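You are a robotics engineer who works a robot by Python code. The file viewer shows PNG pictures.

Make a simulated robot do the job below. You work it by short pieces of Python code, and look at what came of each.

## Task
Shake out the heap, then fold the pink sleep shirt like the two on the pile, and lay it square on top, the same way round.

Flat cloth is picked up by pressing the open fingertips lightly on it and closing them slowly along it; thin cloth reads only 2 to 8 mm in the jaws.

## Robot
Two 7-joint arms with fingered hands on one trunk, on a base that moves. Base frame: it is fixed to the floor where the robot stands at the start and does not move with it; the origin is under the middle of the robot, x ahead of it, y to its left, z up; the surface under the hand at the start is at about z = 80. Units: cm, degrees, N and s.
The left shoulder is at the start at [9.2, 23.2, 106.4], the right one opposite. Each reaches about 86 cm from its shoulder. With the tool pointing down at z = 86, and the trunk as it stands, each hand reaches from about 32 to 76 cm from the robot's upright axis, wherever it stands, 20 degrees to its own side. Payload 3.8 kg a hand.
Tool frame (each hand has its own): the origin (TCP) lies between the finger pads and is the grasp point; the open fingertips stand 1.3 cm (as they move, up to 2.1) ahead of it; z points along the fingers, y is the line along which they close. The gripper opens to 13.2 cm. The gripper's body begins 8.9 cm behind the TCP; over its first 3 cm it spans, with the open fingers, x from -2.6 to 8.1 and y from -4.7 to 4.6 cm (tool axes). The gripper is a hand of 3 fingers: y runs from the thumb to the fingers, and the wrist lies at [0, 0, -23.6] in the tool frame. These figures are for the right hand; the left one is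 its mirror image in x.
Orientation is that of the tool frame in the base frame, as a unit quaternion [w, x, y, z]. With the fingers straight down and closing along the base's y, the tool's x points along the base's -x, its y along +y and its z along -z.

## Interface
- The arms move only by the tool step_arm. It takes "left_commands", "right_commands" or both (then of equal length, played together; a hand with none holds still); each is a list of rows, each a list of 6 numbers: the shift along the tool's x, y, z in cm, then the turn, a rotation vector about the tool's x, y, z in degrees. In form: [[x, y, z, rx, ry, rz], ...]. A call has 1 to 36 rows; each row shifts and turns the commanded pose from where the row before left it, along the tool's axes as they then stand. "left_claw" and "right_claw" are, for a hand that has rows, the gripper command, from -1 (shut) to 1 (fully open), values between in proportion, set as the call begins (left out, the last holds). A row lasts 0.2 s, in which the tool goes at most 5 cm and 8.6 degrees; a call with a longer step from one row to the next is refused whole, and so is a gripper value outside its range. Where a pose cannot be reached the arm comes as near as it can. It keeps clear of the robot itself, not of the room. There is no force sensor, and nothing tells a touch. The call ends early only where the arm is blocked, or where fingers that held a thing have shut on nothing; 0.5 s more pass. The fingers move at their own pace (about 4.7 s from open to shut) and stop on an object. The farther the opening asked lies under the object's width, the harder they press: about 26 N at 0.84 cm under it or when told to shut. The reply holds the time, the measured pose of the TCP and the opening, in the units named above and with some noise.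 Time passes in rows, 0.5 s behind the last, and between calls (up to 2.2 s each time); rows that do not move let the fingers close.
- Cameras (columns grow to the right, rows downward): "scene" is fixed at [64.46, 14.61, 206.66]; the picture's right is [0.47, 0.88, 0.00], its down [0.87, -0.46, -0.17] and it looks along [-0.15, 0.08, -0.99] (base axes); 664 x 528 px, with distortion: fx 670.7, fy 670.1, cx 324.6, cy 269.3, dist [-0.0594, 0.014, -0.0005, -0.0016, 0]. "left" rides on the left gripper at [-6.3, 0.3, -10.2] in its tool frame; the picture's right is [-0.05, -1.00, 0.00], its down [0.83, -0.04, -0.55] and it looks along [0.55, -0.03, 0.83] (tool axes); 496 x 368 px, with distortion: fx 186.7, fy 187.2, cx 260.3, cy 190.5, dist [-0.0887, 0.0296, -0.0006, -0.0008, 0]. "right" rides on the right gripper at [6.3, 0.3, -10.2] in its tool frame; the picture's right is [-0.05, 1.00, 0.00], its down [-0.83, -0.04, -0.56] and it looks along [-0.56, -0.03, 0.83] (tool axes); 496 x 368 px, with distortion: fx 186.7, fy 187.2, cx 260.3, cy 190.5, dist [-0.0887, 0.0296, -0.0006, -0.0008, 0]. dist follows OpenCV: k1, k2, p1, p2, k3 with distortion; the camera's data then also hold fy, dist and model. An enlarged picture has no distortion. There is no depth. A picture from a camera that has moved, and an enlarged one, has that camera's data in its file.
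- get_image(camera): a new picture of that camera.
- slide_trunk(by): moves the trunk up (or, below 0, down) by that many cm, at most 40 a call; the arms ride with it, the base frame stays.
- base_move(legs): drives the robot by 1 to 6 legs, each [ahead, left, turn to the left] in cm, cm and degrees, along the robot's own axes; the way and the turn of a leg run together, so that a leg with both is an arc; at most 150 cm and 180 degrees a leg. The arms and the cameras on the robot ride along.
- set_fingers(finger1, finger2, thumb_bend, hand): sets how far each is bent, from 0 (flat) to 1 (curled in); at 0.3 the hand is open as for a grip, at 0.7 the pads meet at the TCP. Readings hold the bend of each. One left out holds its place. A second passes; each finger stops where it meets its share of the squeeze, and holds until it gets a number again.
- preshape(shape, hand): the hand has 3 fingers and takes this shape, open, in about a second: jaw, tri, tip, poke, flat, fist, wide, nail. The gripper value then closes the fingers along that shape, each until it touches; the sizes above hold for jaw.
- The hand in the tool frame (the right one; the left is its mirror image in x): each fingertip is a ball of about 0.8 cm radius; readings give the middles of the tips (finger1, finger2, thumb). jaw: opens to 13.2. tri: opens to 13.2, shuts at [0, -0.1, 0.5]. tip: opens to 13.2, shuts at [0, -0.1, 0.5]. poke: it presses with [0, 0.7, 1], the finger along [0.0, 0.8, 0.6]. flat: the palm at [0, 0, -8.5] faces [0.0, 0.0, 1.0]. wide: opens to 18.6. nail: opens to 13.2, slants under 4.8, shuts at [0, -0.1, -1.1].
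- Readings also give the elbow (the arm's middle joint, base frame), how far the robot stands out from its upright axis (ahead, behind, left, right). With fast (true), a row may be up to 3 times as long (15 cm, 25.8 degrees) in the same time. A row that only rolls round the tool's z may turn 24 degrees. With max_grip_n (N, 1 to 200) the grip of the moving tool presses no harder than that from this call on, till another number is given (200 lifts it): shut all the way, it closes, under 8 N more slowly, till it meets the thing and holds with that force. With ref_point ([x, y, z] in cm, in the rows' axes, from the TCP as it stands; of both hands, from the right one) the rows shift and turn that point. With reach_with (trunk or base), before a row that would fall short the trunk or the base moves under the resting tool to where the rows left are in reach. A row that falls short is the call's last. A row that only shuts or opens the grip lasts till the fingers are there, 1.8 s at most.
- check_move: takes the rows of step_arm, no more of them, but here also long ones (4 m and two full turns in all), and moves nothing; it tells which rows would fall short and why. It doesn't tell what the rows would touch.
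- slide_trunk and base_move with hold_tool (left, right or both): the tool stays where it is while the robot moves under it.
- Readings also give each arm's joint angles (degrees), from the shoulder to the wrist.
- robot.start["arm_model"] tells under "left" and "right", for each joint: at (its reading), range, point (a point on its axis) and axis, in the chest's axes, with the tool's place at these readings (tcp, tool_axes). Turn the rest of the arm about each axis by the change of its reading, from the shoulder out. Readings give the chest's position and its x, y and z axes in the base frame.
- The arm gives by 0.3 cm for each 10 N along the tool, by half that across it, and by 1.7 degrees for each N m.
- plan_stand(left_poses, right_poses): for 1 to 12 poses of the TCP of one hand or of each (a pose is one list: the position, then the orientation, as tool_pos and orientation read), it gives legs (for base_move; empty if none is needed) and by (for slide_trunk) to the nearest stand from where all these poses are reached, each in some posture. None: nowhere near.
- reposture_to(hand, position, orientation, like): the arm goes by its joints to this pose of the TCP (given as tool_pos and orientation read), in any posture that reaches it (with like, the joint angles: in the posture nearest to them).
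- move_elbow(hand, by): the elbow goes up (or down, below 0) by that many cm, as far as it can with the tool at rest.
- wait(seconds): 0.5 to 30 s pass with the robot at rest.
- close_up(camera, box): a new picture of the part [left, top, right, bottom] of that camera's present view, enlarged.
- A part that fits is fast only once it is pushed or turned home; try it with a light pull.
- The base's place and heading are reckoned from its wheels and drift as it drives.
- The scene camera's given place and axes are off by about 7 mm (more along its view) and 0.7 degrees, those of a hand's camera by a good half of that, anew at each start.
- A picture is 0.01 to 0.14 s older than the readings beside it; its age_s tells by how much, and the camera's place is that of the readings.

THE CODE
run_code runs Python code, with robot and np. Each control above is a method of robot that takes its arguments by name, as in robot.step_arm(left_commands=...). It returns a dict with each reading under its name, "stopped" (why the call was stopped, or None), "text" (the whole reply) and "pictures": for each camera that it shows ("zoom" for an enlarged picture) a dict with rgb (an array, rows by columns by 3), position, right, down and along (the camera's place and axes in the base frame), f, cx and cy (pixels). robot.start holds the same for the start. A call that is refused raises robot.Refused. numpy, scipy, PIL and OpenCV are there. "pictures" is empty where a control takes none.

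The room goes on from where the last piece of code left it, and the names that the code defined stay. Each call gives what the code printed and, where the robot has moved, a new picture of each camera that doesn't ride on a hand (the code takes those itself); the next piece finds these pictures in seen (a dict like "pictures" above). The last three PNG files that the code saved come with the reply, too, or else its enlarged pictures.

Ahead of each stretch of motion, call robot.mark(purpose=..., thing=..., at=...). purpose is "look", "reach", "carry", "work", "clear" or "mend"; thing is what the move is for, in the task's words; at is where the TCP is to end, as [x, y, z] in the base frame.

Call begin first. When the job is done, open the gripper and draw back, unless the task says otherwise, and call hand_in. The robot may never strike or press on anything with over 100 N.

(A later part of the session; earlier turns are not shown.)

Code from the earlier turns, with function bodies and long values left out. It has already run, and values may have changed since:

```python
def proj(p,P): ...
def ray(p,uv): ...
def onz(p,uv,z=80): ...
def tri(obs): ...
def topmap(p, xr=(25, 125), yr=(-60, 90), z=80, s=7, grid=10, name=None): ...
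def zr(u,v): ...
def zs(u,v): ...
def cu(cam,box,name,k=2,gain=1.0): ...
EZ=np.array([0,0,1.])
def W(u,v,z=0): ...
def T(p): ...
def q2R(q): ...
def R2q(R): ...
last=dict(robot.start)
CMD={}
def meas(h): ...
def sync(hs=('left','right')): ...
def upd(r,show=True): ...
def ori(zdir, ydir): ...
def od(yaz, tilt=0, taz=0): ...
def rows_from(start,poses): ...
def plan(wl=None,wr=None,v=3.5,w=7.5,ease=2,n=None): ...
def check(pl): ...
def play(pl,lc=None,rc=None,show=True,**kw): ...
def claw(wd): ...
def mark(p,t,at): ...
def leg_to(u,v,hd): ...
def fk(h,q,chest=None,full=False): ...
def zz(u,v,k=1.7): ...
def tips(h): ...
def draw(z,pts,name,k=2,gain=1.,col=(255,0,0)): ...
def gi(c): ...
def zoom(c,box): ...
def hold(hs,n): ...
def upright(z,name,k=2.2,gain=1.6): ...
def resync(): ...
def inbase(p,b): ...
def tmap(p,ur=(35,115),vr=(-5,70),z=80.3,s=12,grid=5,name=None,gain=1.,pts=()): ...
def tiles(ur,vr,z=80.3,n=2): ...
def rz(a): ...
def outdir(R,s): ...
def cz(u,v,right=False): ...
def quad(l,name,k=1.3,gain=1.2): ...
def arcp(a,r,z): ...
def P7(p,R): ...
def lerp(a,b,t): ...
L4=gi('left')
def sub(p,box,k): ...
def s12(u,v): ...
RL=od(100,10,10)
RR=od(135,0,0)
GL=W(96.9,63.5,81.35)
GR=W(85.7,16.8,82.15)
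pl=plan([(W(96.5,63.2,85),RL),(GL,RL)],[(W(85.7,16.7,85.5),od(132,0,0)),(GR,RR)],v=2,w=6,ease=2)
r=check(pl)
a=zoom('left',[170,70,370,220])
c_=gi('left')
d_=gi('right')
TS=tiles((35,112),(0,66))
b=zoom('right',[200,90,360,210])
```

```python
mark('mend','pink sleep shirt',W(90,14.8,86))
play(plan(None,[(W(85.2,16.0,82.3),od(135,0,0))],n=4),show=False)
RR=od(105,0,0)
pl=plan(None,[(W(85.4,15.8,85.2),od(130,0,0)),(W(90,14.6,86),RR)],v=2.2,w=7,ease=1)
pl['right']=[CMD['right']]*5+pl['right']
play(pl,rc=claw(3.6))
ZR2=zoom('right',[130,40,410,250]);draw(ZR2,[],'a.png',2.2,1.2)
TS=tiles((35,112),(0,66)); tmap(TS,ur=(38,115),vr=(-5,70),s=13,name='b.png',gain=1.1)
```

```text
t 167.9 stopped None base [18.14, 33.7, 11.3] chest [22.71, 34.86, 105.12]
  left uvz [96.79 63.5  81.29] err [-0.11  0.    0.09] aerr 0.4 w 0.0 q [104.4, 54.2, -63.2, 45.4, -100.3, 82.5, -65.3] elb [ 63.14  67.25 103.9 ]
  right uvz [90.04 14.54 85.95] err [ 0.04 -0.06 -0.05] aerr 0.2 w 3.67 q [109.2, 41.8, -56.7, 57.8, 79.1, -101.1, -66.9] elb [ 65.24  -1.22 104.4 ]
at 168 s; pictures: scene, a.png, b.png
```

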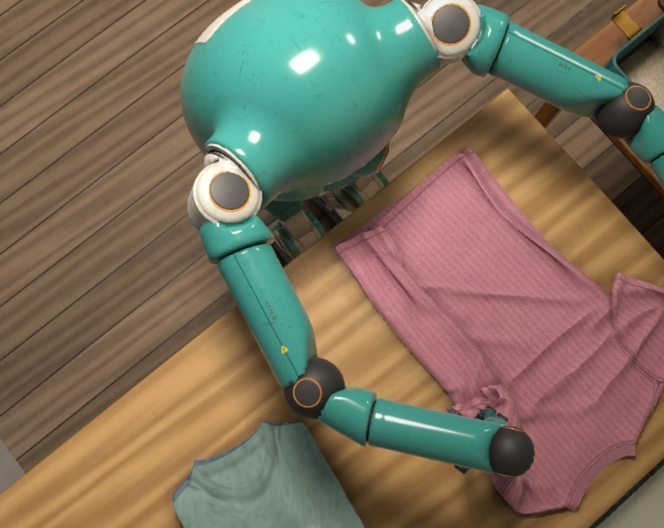

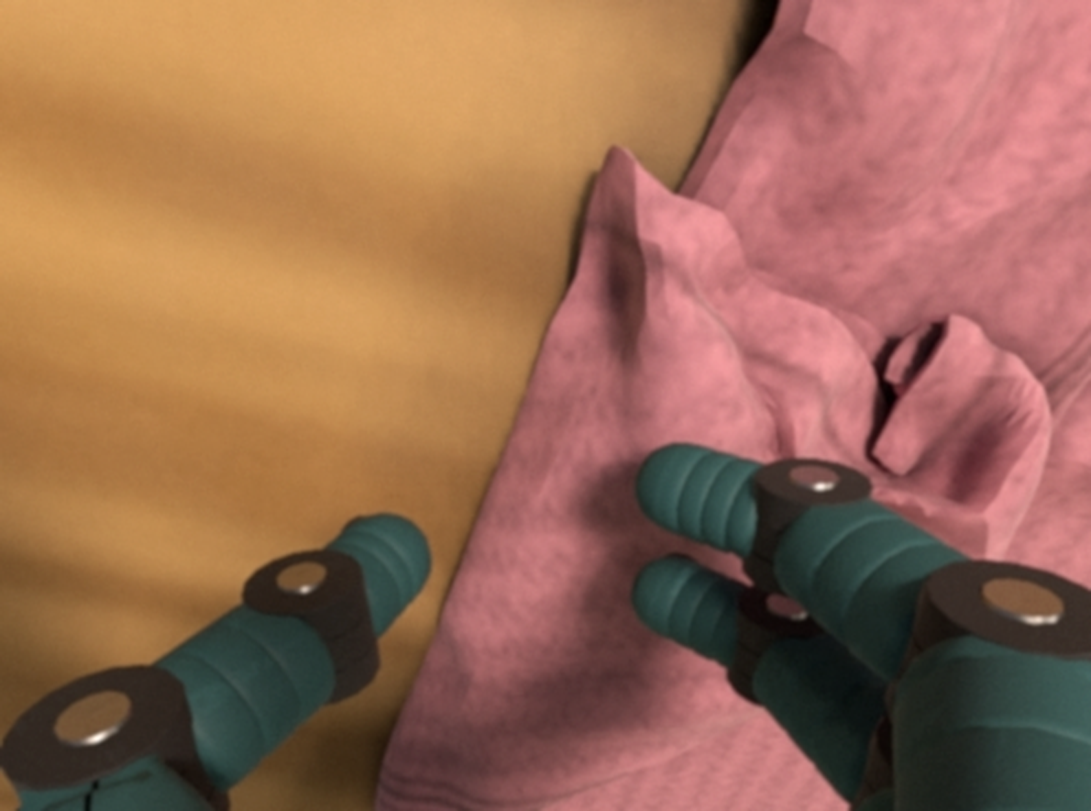

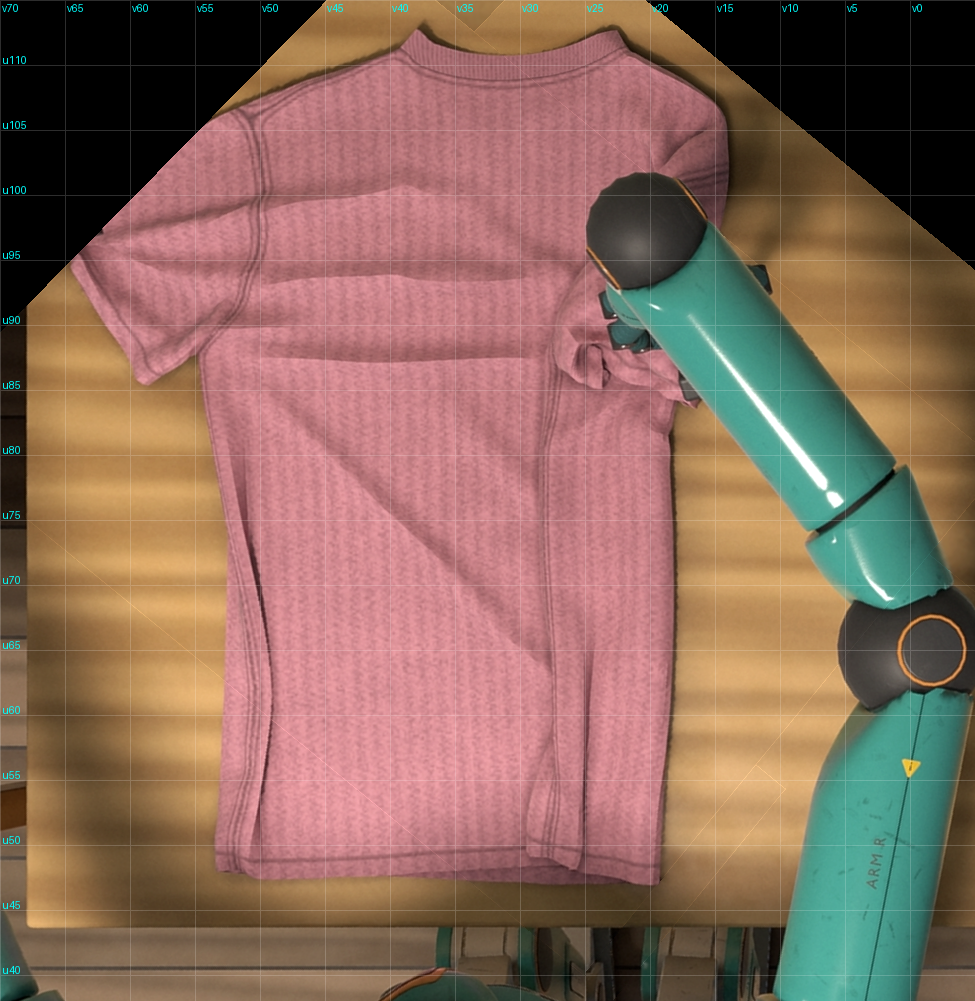

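```python
ZS=zoom('scene',[435,370,535,450]); draw(ZS,[],'a.png',1.6,1.2)
ZR3=zoom('right',[250,60,370,150]); draw(ZR3,[],'b.png',2.2,1.2)
for zq in (80.8,81.5,82.2): print(T(onz(ZR2,[zz(*p,2.2) for p in [(617,147),(678,192),(640,240),(640,350),(575,280),(520,410),(448,600),(722,212),(778,5)]],zq))[:,:2].round(1).tolist())
```

```text
[[83.6, 15.3], [84.1, 16.7], [85.1, 16.3], [87.1, 16.9], [86.1, 15.2], [89.0, 14.6], [94.7, 13.9], [84.2, 17.7], [81.0, 17.5]]
[[83.6, 15.2], [84.1, 16.6], [85.0, 16.1], [87.0, 16.8], [86.0, 15.1], [88.8, 14.6], [94.2, 13.8], [84.2, 17.5], [81.2, 17.3]]
[[83.6, 15.1], [84.1, 16.4], [84.9, 16.0], [86.8, 16.6], [85.9, 15.0], [88.6, 14.5], [93.7, 13.8], [84.2, 17.3], [81.3, 17.1]]
at 168 s; pictures: a.png, b.png
```

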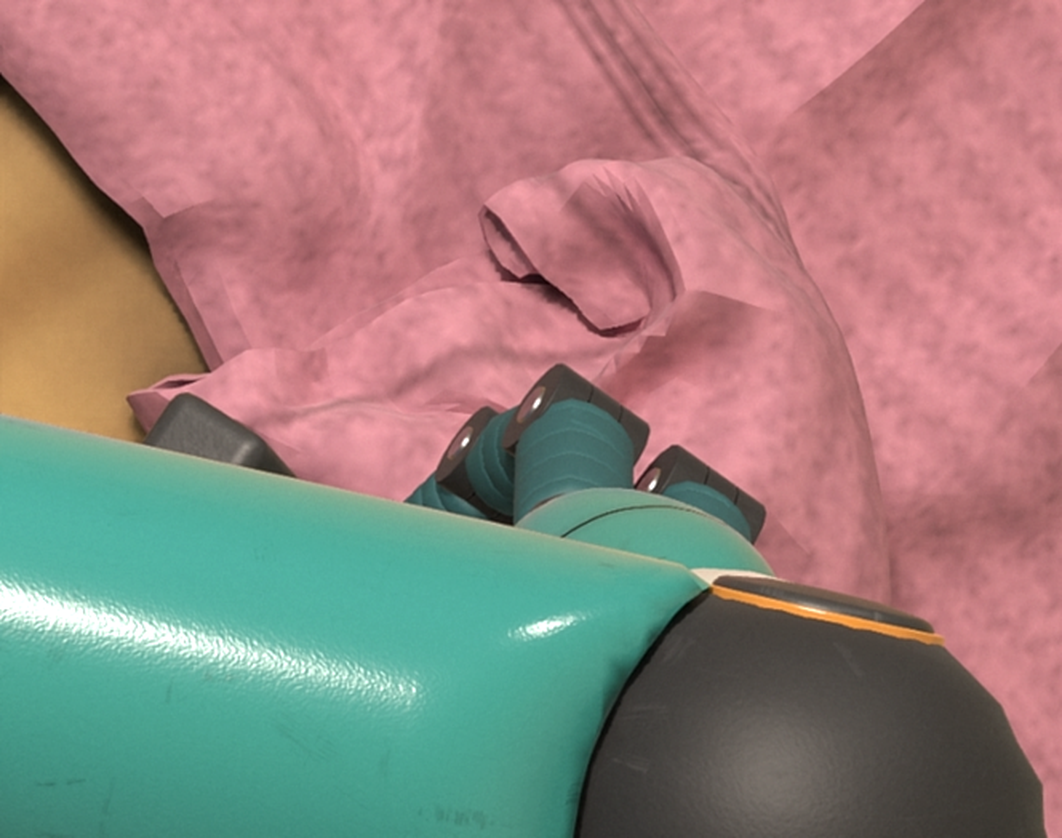

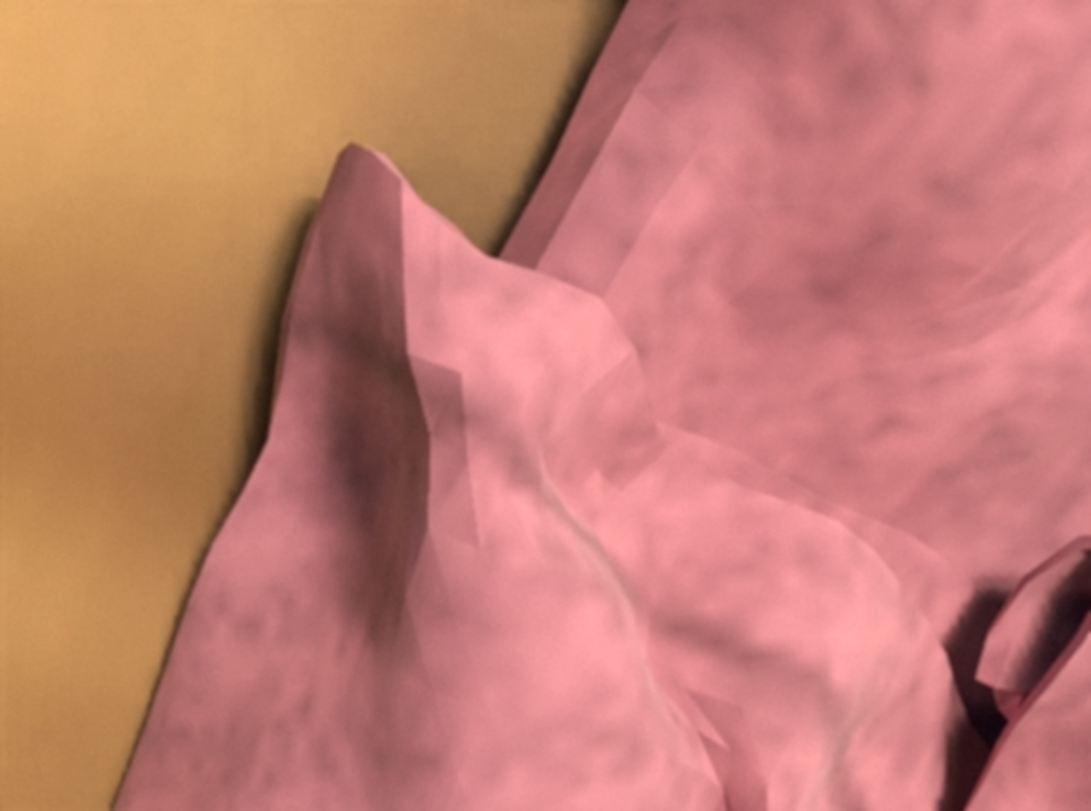

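```python
RR=od(100,8,100)   # fingers side a little higher than the thumb
print(T(RR.apply([[0,1.8,.5],[0,-1.8,.5]])))
GR=W(89.8,14.45,81.65)
mark('reach','pink sleep shirt',GR)
play(plan(None,[(GR,RR)],n=5),rc=claw(2.1))
a=zoom('right',[170,70,370,220])
draw(a,[],'a.png',2,1.3)
```

```text
[[-0.32  1.82 -0.24]
 [ 0.3  -1.69 -0.75]]
t 169.4 stopped None base [18.14, 33.69, 11.3] chest [22.7, 34.84, 104.99]
  left uvz [96.78 63.49 81.3 ] err [-0.12 -0.01  0.1 ] aerr 0.4 w 0.0 q [104.6, 54.4, -63.2, 45.6, -100.3, 82.6, -65.2] elb [ 63.15  67.24 103.81]
  right uvz [89.89 14.43 81.86] err [ 0.09 -0.02  0.21] aerr 0.2 w 1.99 q [103.8, 44.0, -55.2, 58.7, 83.5, -94.5, -64.4] elb [ 64.53  -3.23 101.8 ]
at 170 s; pictures: scene, a.png
```

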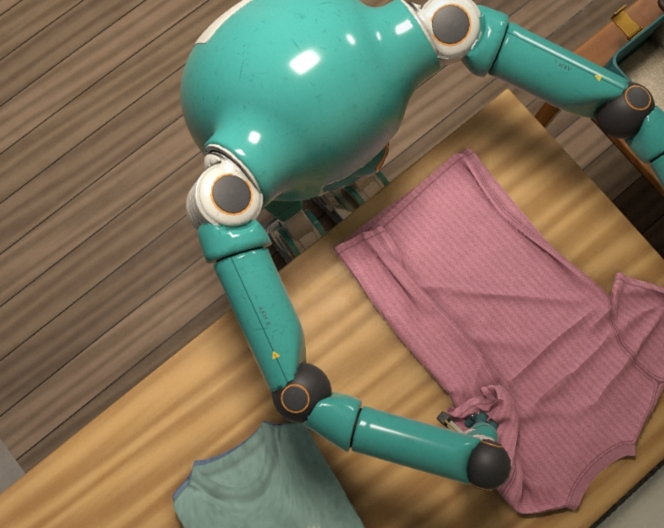

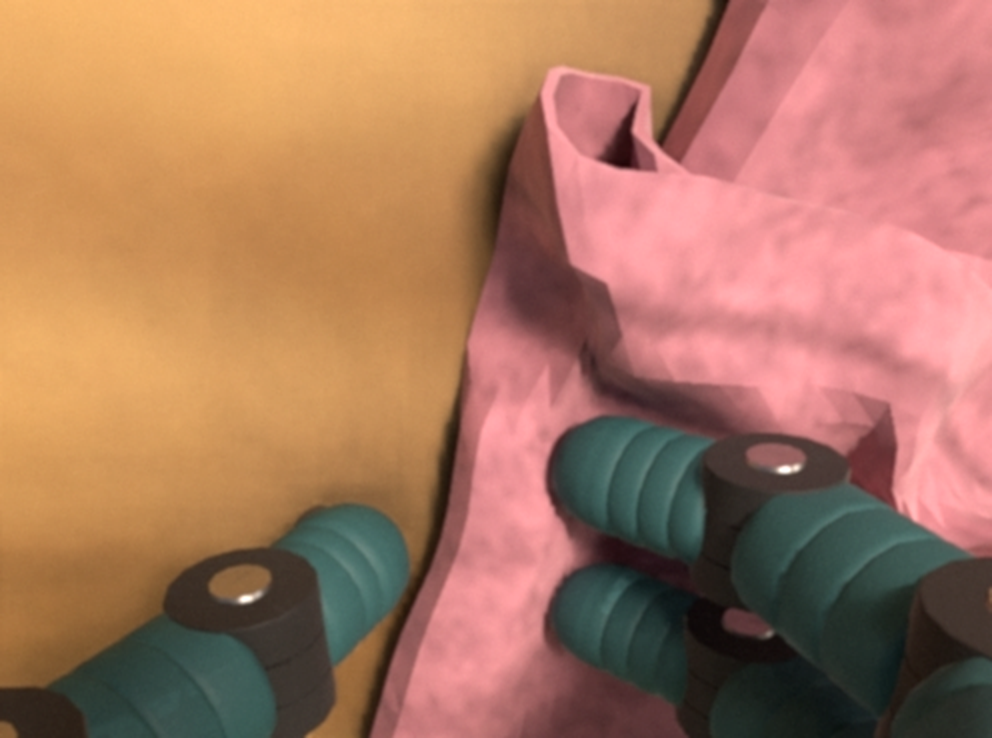

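```python
G2=GR+W(0,-0.2,0.3)
play({'right':[(G2,RR)]*6},rc=-1)
print(last['right_fingertips'])
a=zoom('right',[170,70,370,220])
mark('work','pink sleep shirt',W(90.3,16,85))
play(plan(None,[(W(90.3,16,85),od(104,8,70))],n=4))
b=gi('right')
draw(a,[],'a.png',1.5,1.3);draw(b,[],'b.png',2,1.2)
```

```text
t 171.4 stopped None base [18.14, 33.7, 11.3] chest [22.71, 34.84, 104.98]
  left uvz [96.78 63.5  81.29] err [-0.12  0.    0.09] aerr 0.4 w 0.0 q [104.6, 54.4, -63.2, 45.6, -100.3, 82.6, -65.2] elb [ 63.15  67.24 103.81]
  right uvz [89.84 14.21 82.02] err [ 0.04 -0.04  0.07] aerr 0.2 w 0.0 q [103.7, 44.4, -54.9, 59.1, 83.6, -94.7, -64.5] elb [ 64.47  -3.52 101.79]
[[1.23, 0.33, 0.58], [-1.16, 0.64, 0.62], [-0.03, -0.61, 0.47]]
t 173.0 stopped None base [18.14, 33.7, 11.3] chest [22.73, 34.85, 104.98]
  left uvz [96.79 63.5  81.29] err [-0.11  0.    0.09] aerr 0.4 w 0.0 q [104.6, 54.4, -63.2, 45.6, -100.3, 82.6, -65.2] elb [ 63.15  67.24 103.81]
  right uvz [90.42 15.99 85.04] err [ 0.12 -0.01  0.04] aerr 0.1 w 0.0 q [106.0, 44.5, -54.4, 62.7, 81.9, -94.6, -64.5] elb [ 64.67  -3.13 103.09]
at 173 s; pictures: scene, a.png, b.png
```

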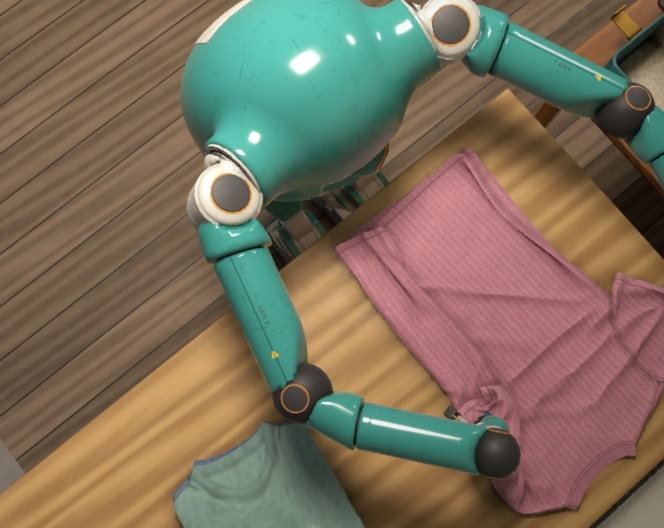

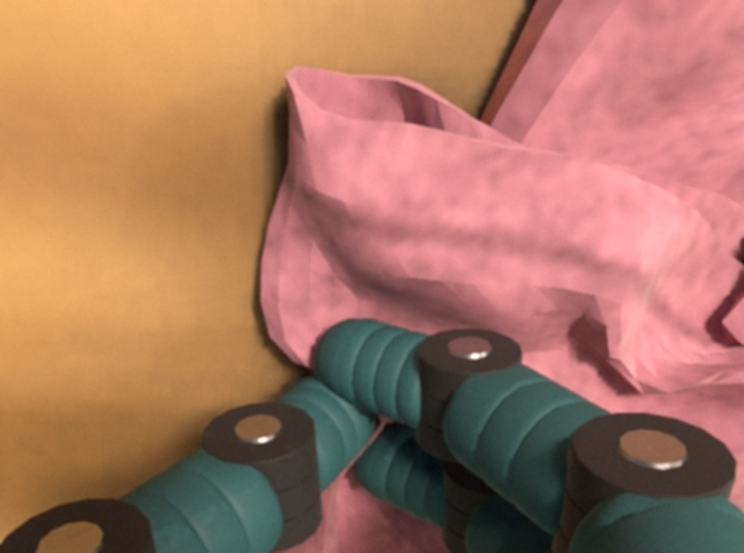

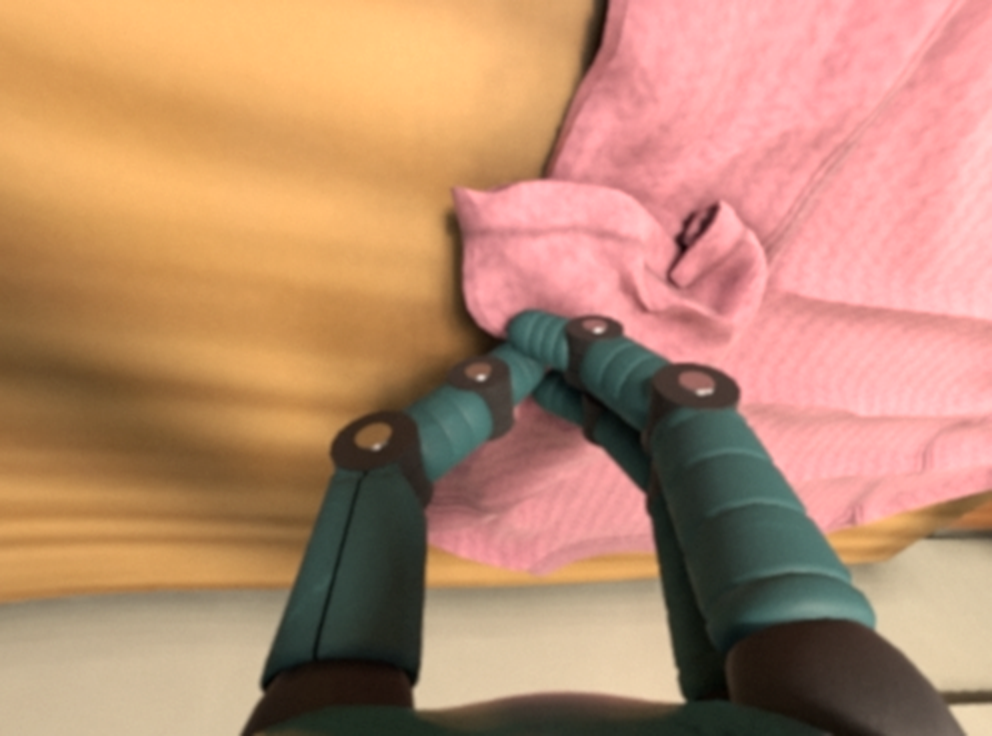

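```python
for n,p,q in [('corner',(292,68),(456,186)),('bulge',(265,320),(468,305)),('curl',(637,388),(645,307))]:
    X,e=tri([(a,zz(*p,1.5)),(b,zz(*q,2))]);print(n,T(X),np.round(e,2),T(onz(a,[zz(*p,1.5)],81)),T(onz(b,[zz(*q,2)],81)))
c_=zoom('right',[200,130,320,240]); draw(c_,[],'a.png',2,1.4)
ZS=zoom('scene',[445,390,565,528]); draw(ZS,[],'b.png',1.6,1.2)
```

```text
corner [84.37 12.92 88.32] [0.69 0.69] [[84.32 13.03 81.  ]] [[86.08 13.42 81.  ]]
bulge [ 80.64  12.29 100.4 ] [0.91 0.91] [[88.29 12.89 81.  ]] [[90.36 14.31 81.  ]]
curl [91.72 24.82 75.81] [0.17 0.17] [[89.3  20.72 81.  ]] [[89.39 21.76 81.  ]]
at 173 s; pictures: a.png, b.png
```

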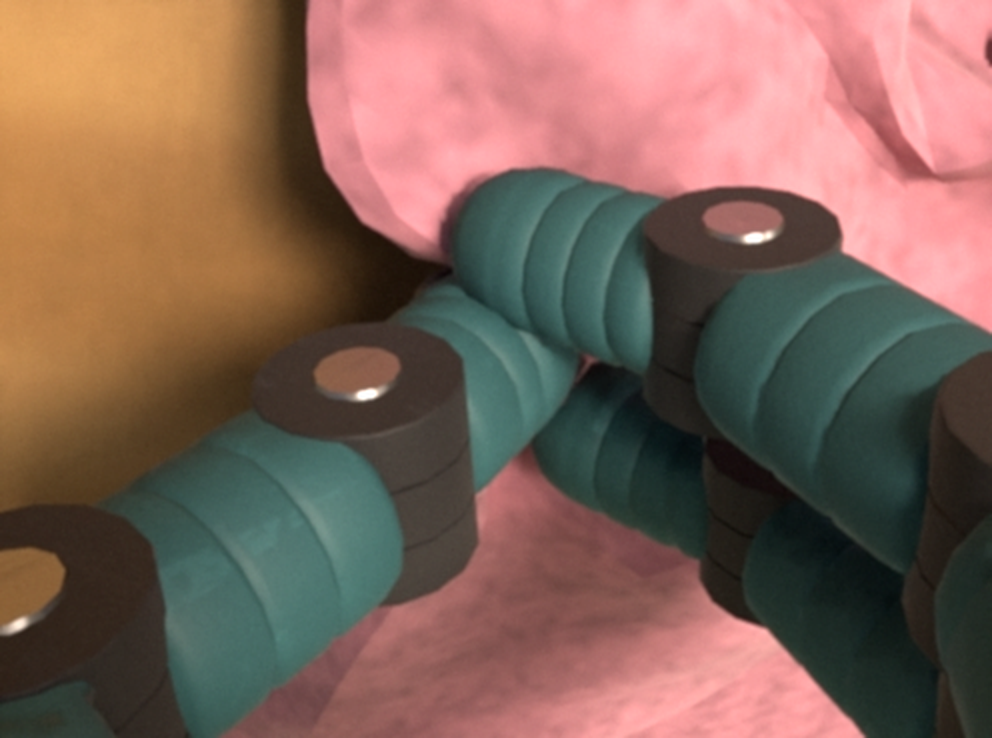

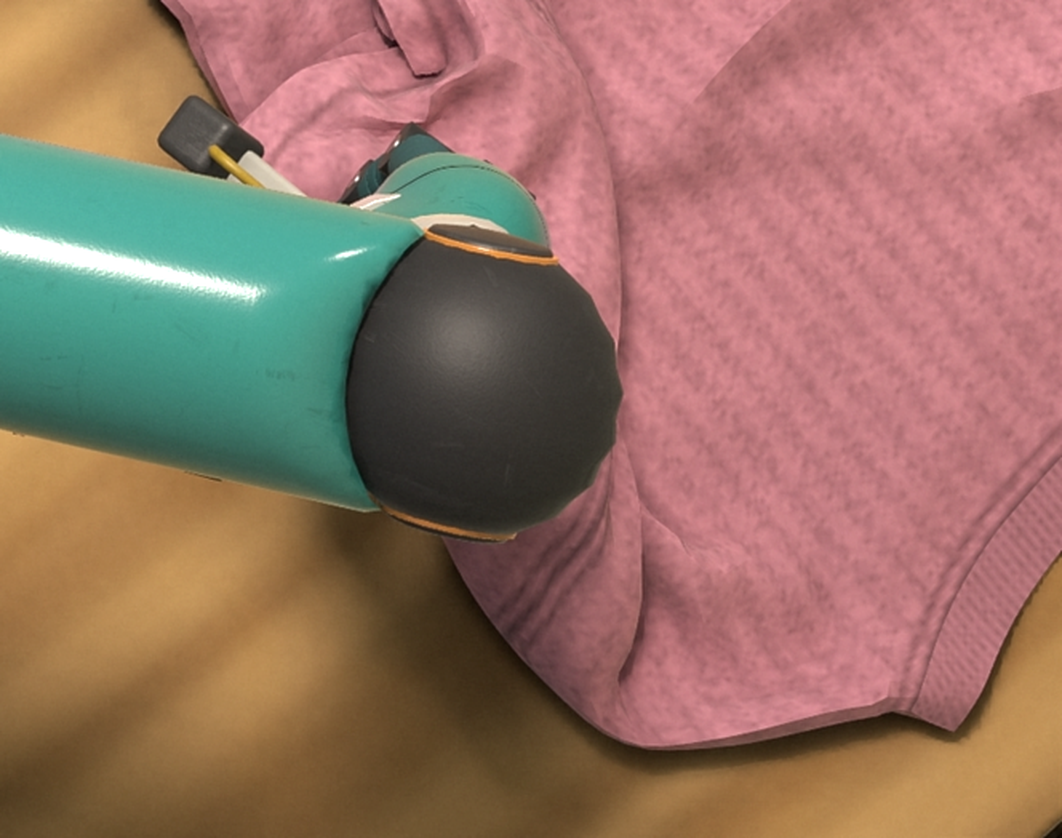

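```python
wr=[(W(92.5,20.5,88),od(88,12,40)),(W(96.5,26,86),od(65,22,22)),(W(98.6,29,83.3),od(50,27,20))]
pl=plan(None,wr,v=2,w=7,ease=2)
r=check(pl)
if 'short' not in r['text']:
    mark('work','pink sleep shirt',wr[-1][0])
    play(pl)
    TS=tiles((35,112),(0,66)); tmap(TS,ur=(38,115),vr=(-5,70),s=13,name='a.png',gain=1.1)
    draw(gi('right'),[],'b.png',2,1.1)
```

```text
every row is in reach
right fingertips at the last pose, as now bent (base frame): [[90.1, 48.5, 82.6], [92.5, 47.9, 83.2], [91.0, 47.5, 82.6]]
t 175.6 stopped None base [18.14, 33.7, 11.3] chest [22.71, 34.85, 105.05]
  left uvz [96.79 63.5  81.29] err [-0.11  0.    0.09] aerr 0.4 w 0.0 q [104.5, 54.3, -63.2, 45.5, -100.3, 82.5, -65.3] elb [ 63.12  67.26 103.91]
  right uvz [98.68 28.98 83.25] err [ 0.08 -0.02 -0.05] aerr 0.1 w 0.0 q [107.9, 27.5, -56.4, 52.9, 61.1, -73.3, -3.6] elb [ 65.83   6.2  101.3 ]
at 176 s; pictures: scene, a.png, b.png
```

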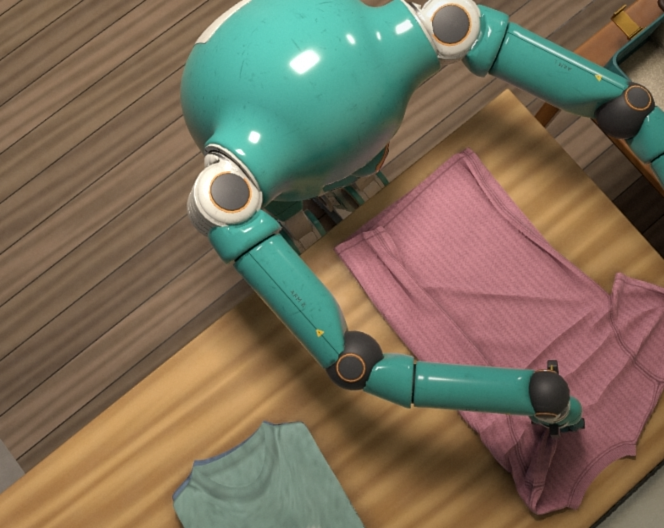

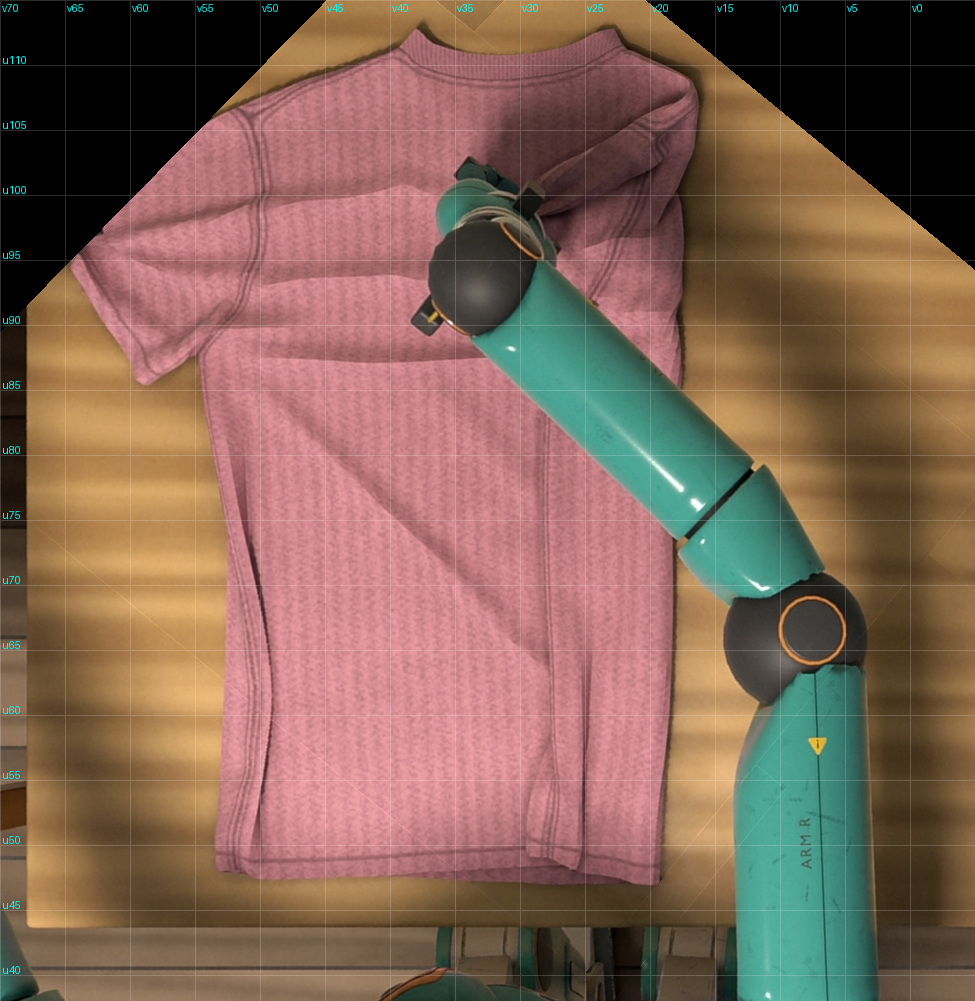

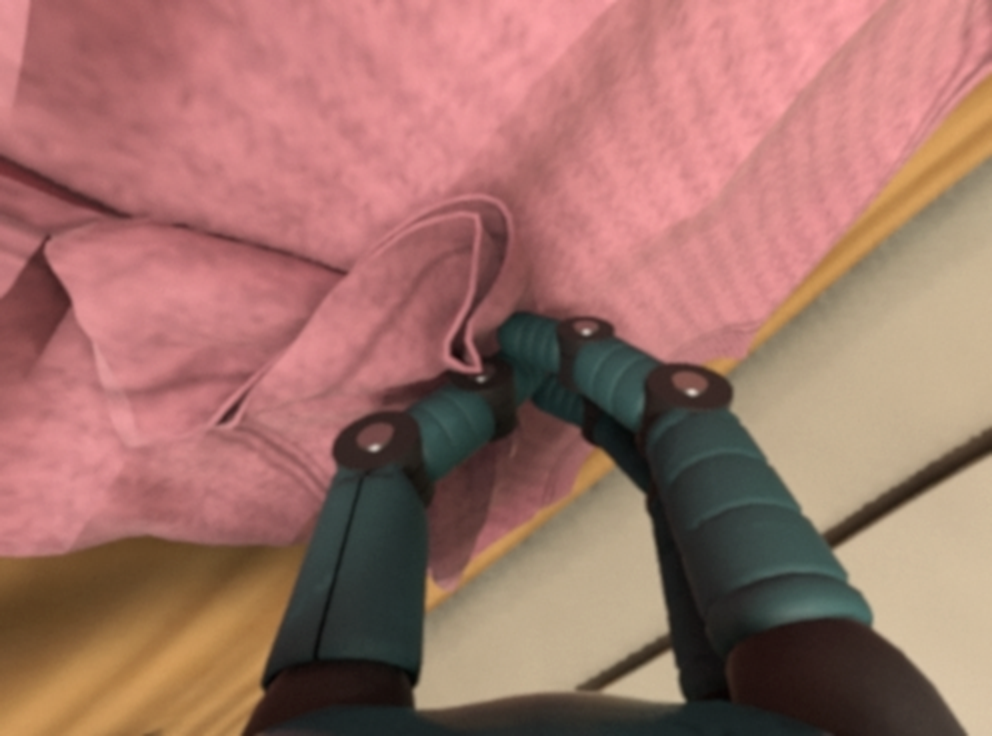

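```python
pR,RR=CMD['right']
RH=od(100,0,0)
wr=[(W(97.5,32,83.6),RR),(W(94,36.5,85),od(55,27,25)),(W(74,46,93),od(80,12,40)),(W(53,51,89),RH),(W(51.2,51.5,87),RH)]
pl=plan(None,wr,v=3.5,w=7,ease=2); pl['right']=[CMD['right']]*4+pl['right']
r=check(pl)
```

```text
every row is in reach
right fingertips at the last pose, as now bent (base frame): [[39.1, 59.8, 86.6], [41.0, 61.5, 86.4], [40.3, 60.3, 86.5]]
at 176 s; pictures: scene
```

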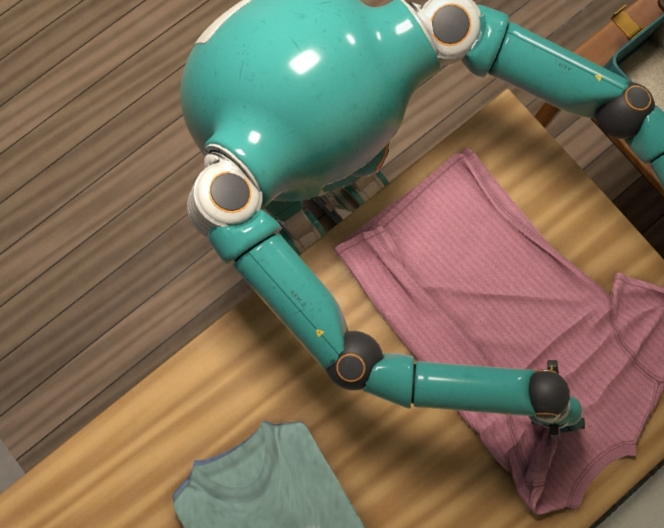

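```python
RH=od(92,10,182)
wr=[(W(97.5,32,83.6),RR),(W(94,36.5,85),od(55,27,25)),(W(74,44,93),od(78,10,50)),(W(53,50.5,89.5),RH),(W(51.5,51.2,87),RH)]
pl=plan(None,wr,v=3.5,w=7,ease=2); pl['right']=[CMD['right']]*4+pl['right']
r=check(pl)
if 'short' not in r['text']:
    mark('reach','pink sleep shirt',wr[-1][0])
    play(pl,rc=claw(4))
    TS=tiles((35,112),(0,66)); tmap(TS,ur=(38,115),vr=(-5,70),s=13,name='a.png',gain=1.1)
    ZR2=zoom('right',[130,40,410,250]);draw(ZR2,[W(51.5,51.2,80.6),W(51.5,48.4,80.6),W(51.5,54,80.6)],'b.png',2.2,1.3)
```

```text
every row is in reach
right fingertips at the last pose, as now bent (base frame): [[39.4, 59.7, 86.8], [41.4, 61.1, 86.2], [40.5, 60.0, 86.5]]
t 181.5 stopped None base [18.14, 33.7, 11.3] chest [22.72, 34.85, 105.0]
  left uvz [96.79 63.5  81.29] err [-0.11  0.    0.09] aerr 0.4 w 0.0 q [104.5, 54.3, -63.2, 45.5, -100.3, 82.6, -65.2] elb [ 63.12  67.26 103.91]
  right uvz [51.6  51.12 86.98] err [ 0.1  -0.08 -0.02] aerr 0.3 w 4.01 q [123.2, 1.1, -65.5, 83.6, 97.4, -96.2, 17.4] elb [ 61.94  22.39 105.7 ]
at 182 s; pictures: scene, a.png, b.png
```

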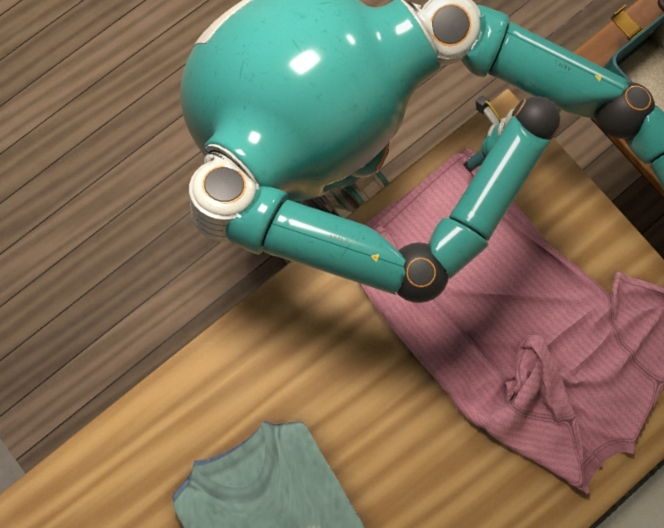

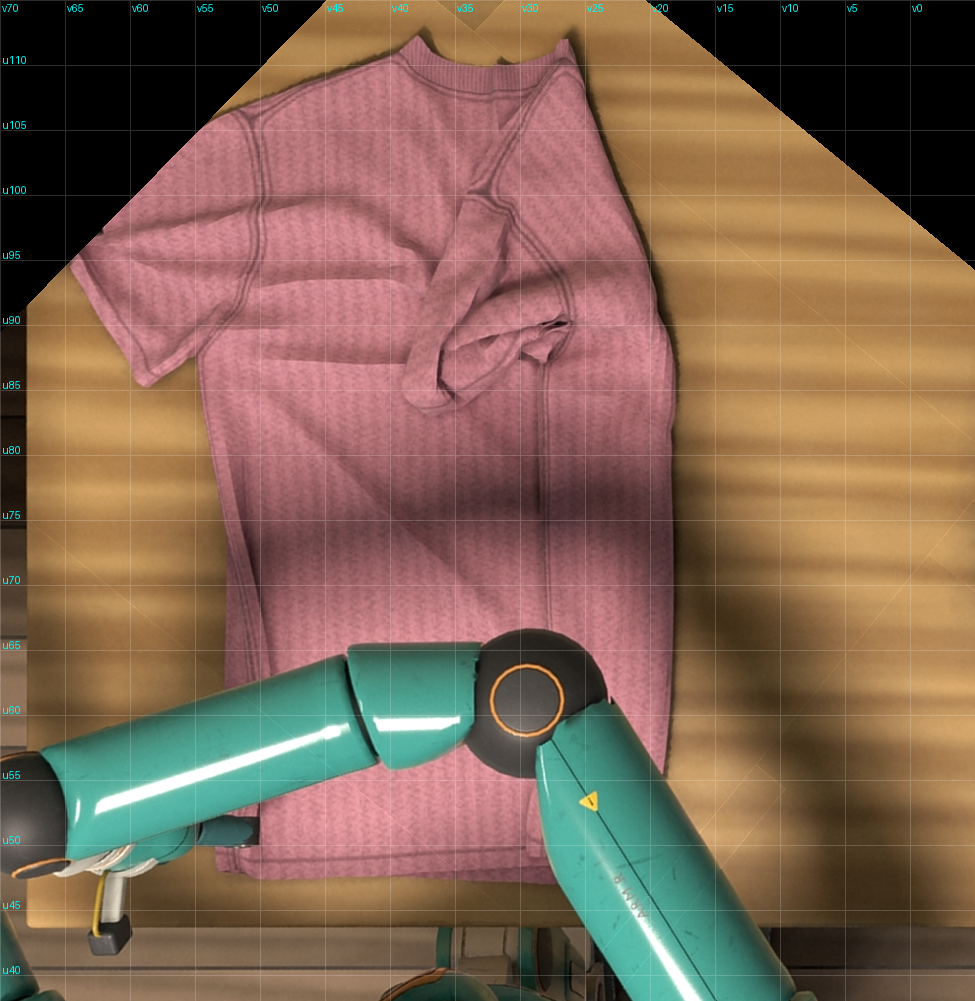

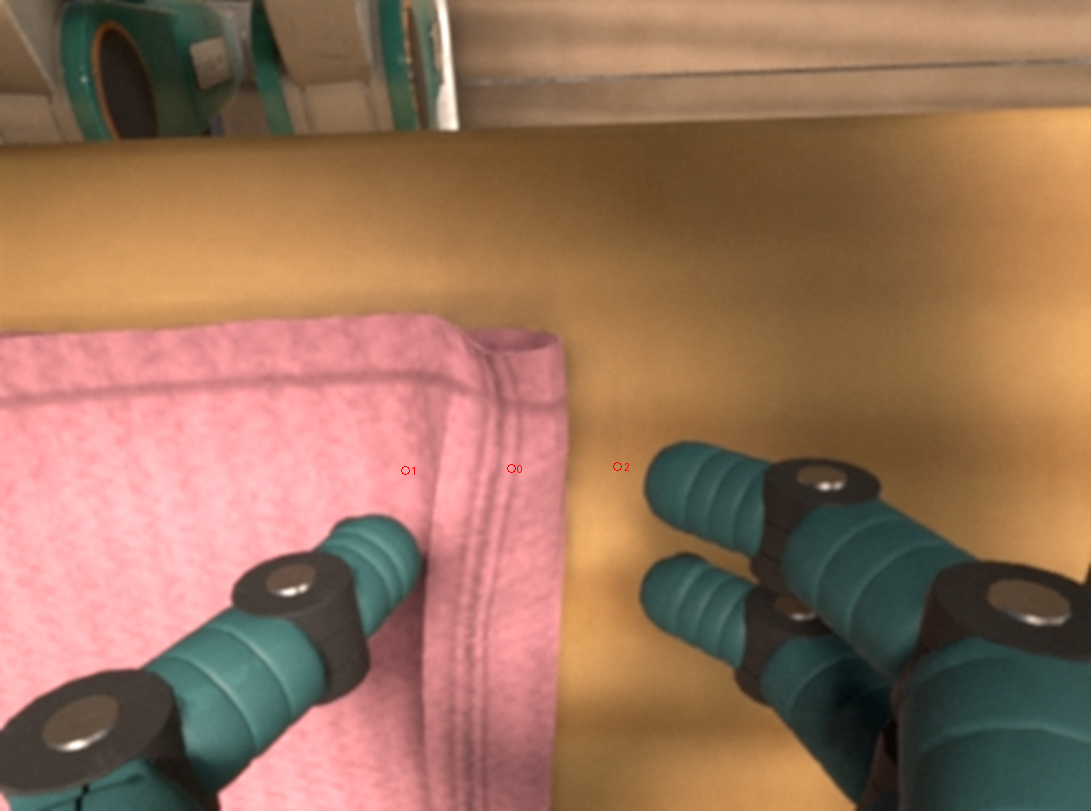

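```python
ZS=zoom('scene',[485,325,655,505]); draw(ZS,[],'a.png',1.9,1.2)
for uu,tl in [(95,10),(98,10),(101,10),(104.5,10),(104.5,20),(104.5,28),(104.5,36)]:
    print(uu,tl,robot.plan_stand(right_poses=[P7(W(uu,29,82),od(107,tl,17))]).get('text').replace('\n',' '))
draw(L4,[],'b.png',2,1.3)
```

```text
95 10 legs: [[7.5, 0.0, 0.0], [0.0, 0.0, 15.0]] by: 0.0
98 10 legs: [[7.5, 0.0, 0.0], [0.0, 0.0, 15.0]] by: 0.0
101 10 legs: [[0.0, 0.0, 60.0]] by: 0.0
104.5 10 legs: [[7.5, 0.0, 0.0], [0.0, 0.0, 60.0]] by: 10.0
104.5 20 legs: [[0.0, 0.0, 60.0]] by: 0.0
104.5 28 legs: [[7.5, 0.0, 0.0], [0.0, 0.0, 15.0]] by: 0.0
104.5 36 legs: [[7.5, 0.0, 0.0], [0.0, 0.0, 15.0]] by: 0.0
at 182 s; pictures: scene, a.png, b.png
```

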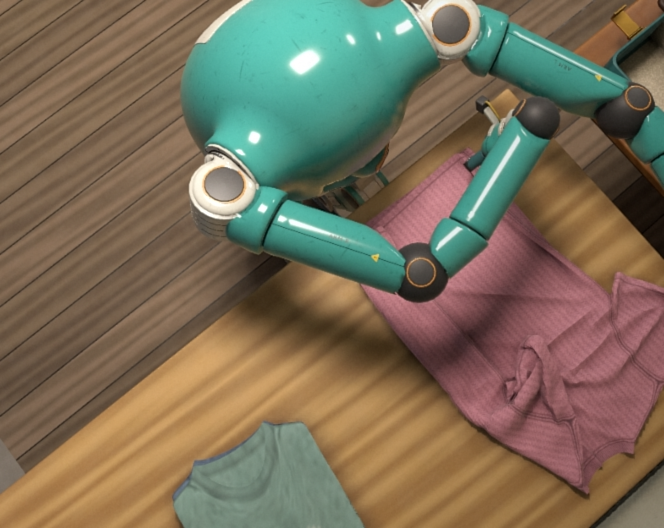

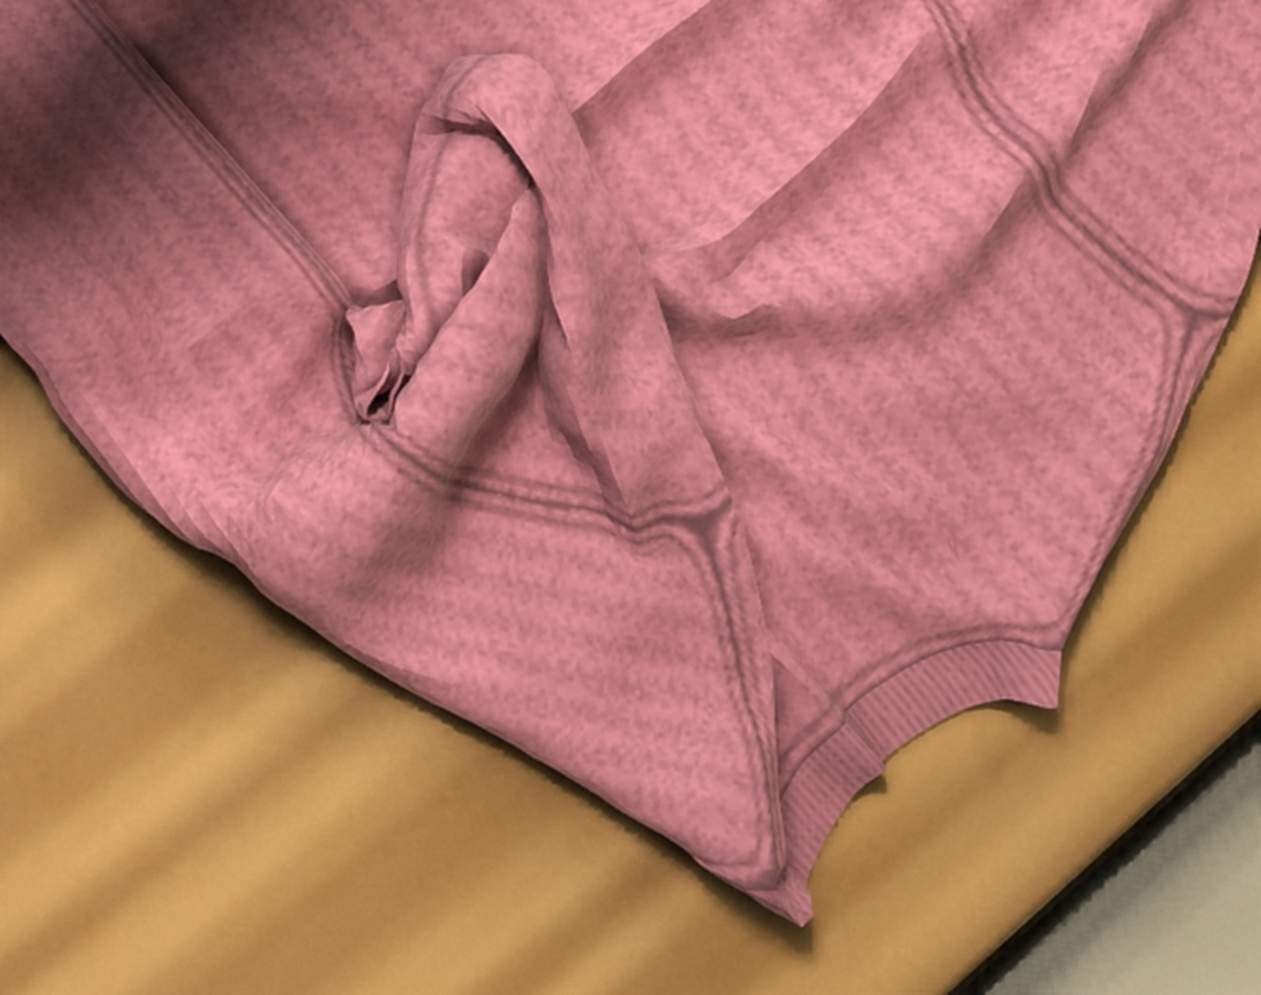

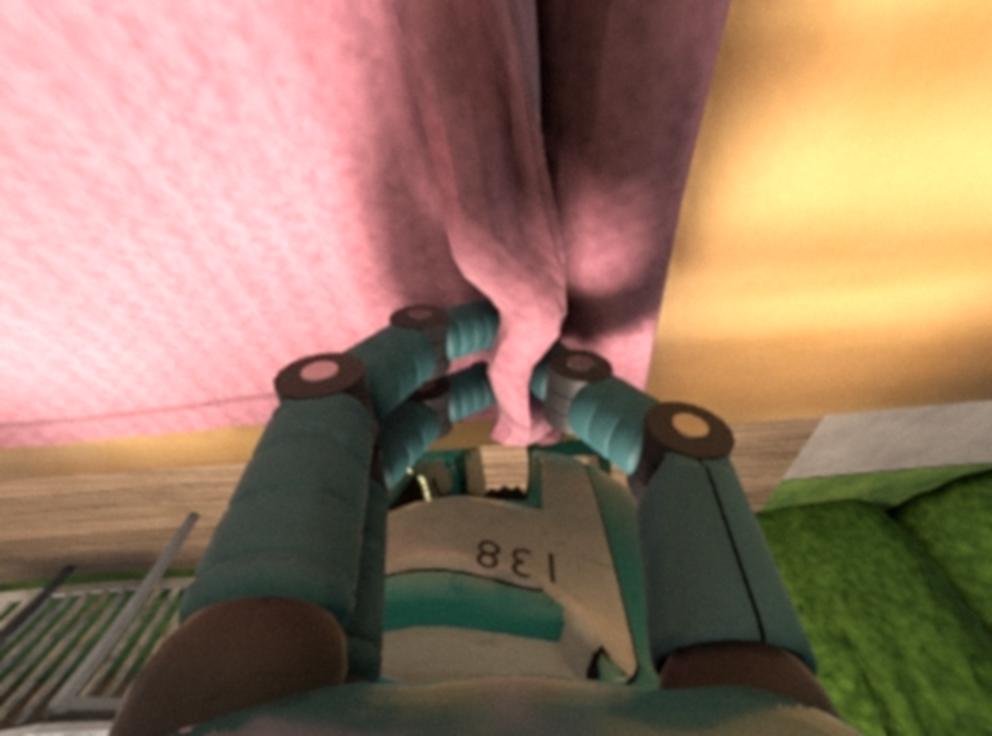

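```python
mark('mend','pink sleep shirt',W(102.5,28.5,87))
pl=plan(None,[(W(56,49,92),RH),(W(93,33,95),od(98,22,15))],v=3.7,w=7,ease=2)
r=check(pl)
if 'short' not in r['text']:
    play(pl,rc=claw(3),show=False)
    ZA=zoom('right',[170,90,370,240]); RA=gi('right')
    RR=od(100,36,15)
    pl=plan(None,[(W(102.5,28.5,87),RR)],v=3,w=7,ease=2)
    r=check(pl)
    if 'short' not in r['text']:
        play(pl)
        ZB=zoom('right',[170,50,370,200]); draw(ZA,[],'a.png',2.2,1.2); draw(ZB,[],'b.png',2.2,1.2)
```

```text
every row is in reach
right fingertips at the last pose, as now bent (base frame): [[82.9, 53.1, 94.1], [85.0, 53.8, 95.0], [85.9, 48.1, 94.4]]
every row is in reach
right fingertips at the last pose, as now bent (base frame): [[93.4, 50.1, 85.9], [95.3, 50.8, 87.3], [96.1, 46.1, 86.4]]
t 186.8 stopped None base [18.14, 33.7, 11.3] chest [22.68, 34.84, 105.21]
  left uvz [96.8  63.5  81.28] err [-0.1  -0.    0.08] aerr 0.4 w 0.0 q [104.2, 54.1, -63.3, 45.2, -100.3, 82.3, -65.4] elb [ 63.11  67.16 103.99]
  right uvz [102.6   28.43  86.83] err [ 0.1  -0.07 -0.17] aerr 0.3 w 3.04 q [114.5, 30.0, -69.5, 50.5, 66.4, -61.9, -50.7] elb [ 66.09   6.07 105.01]
at 187 s; pictures: scene, a.png, b.png
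```

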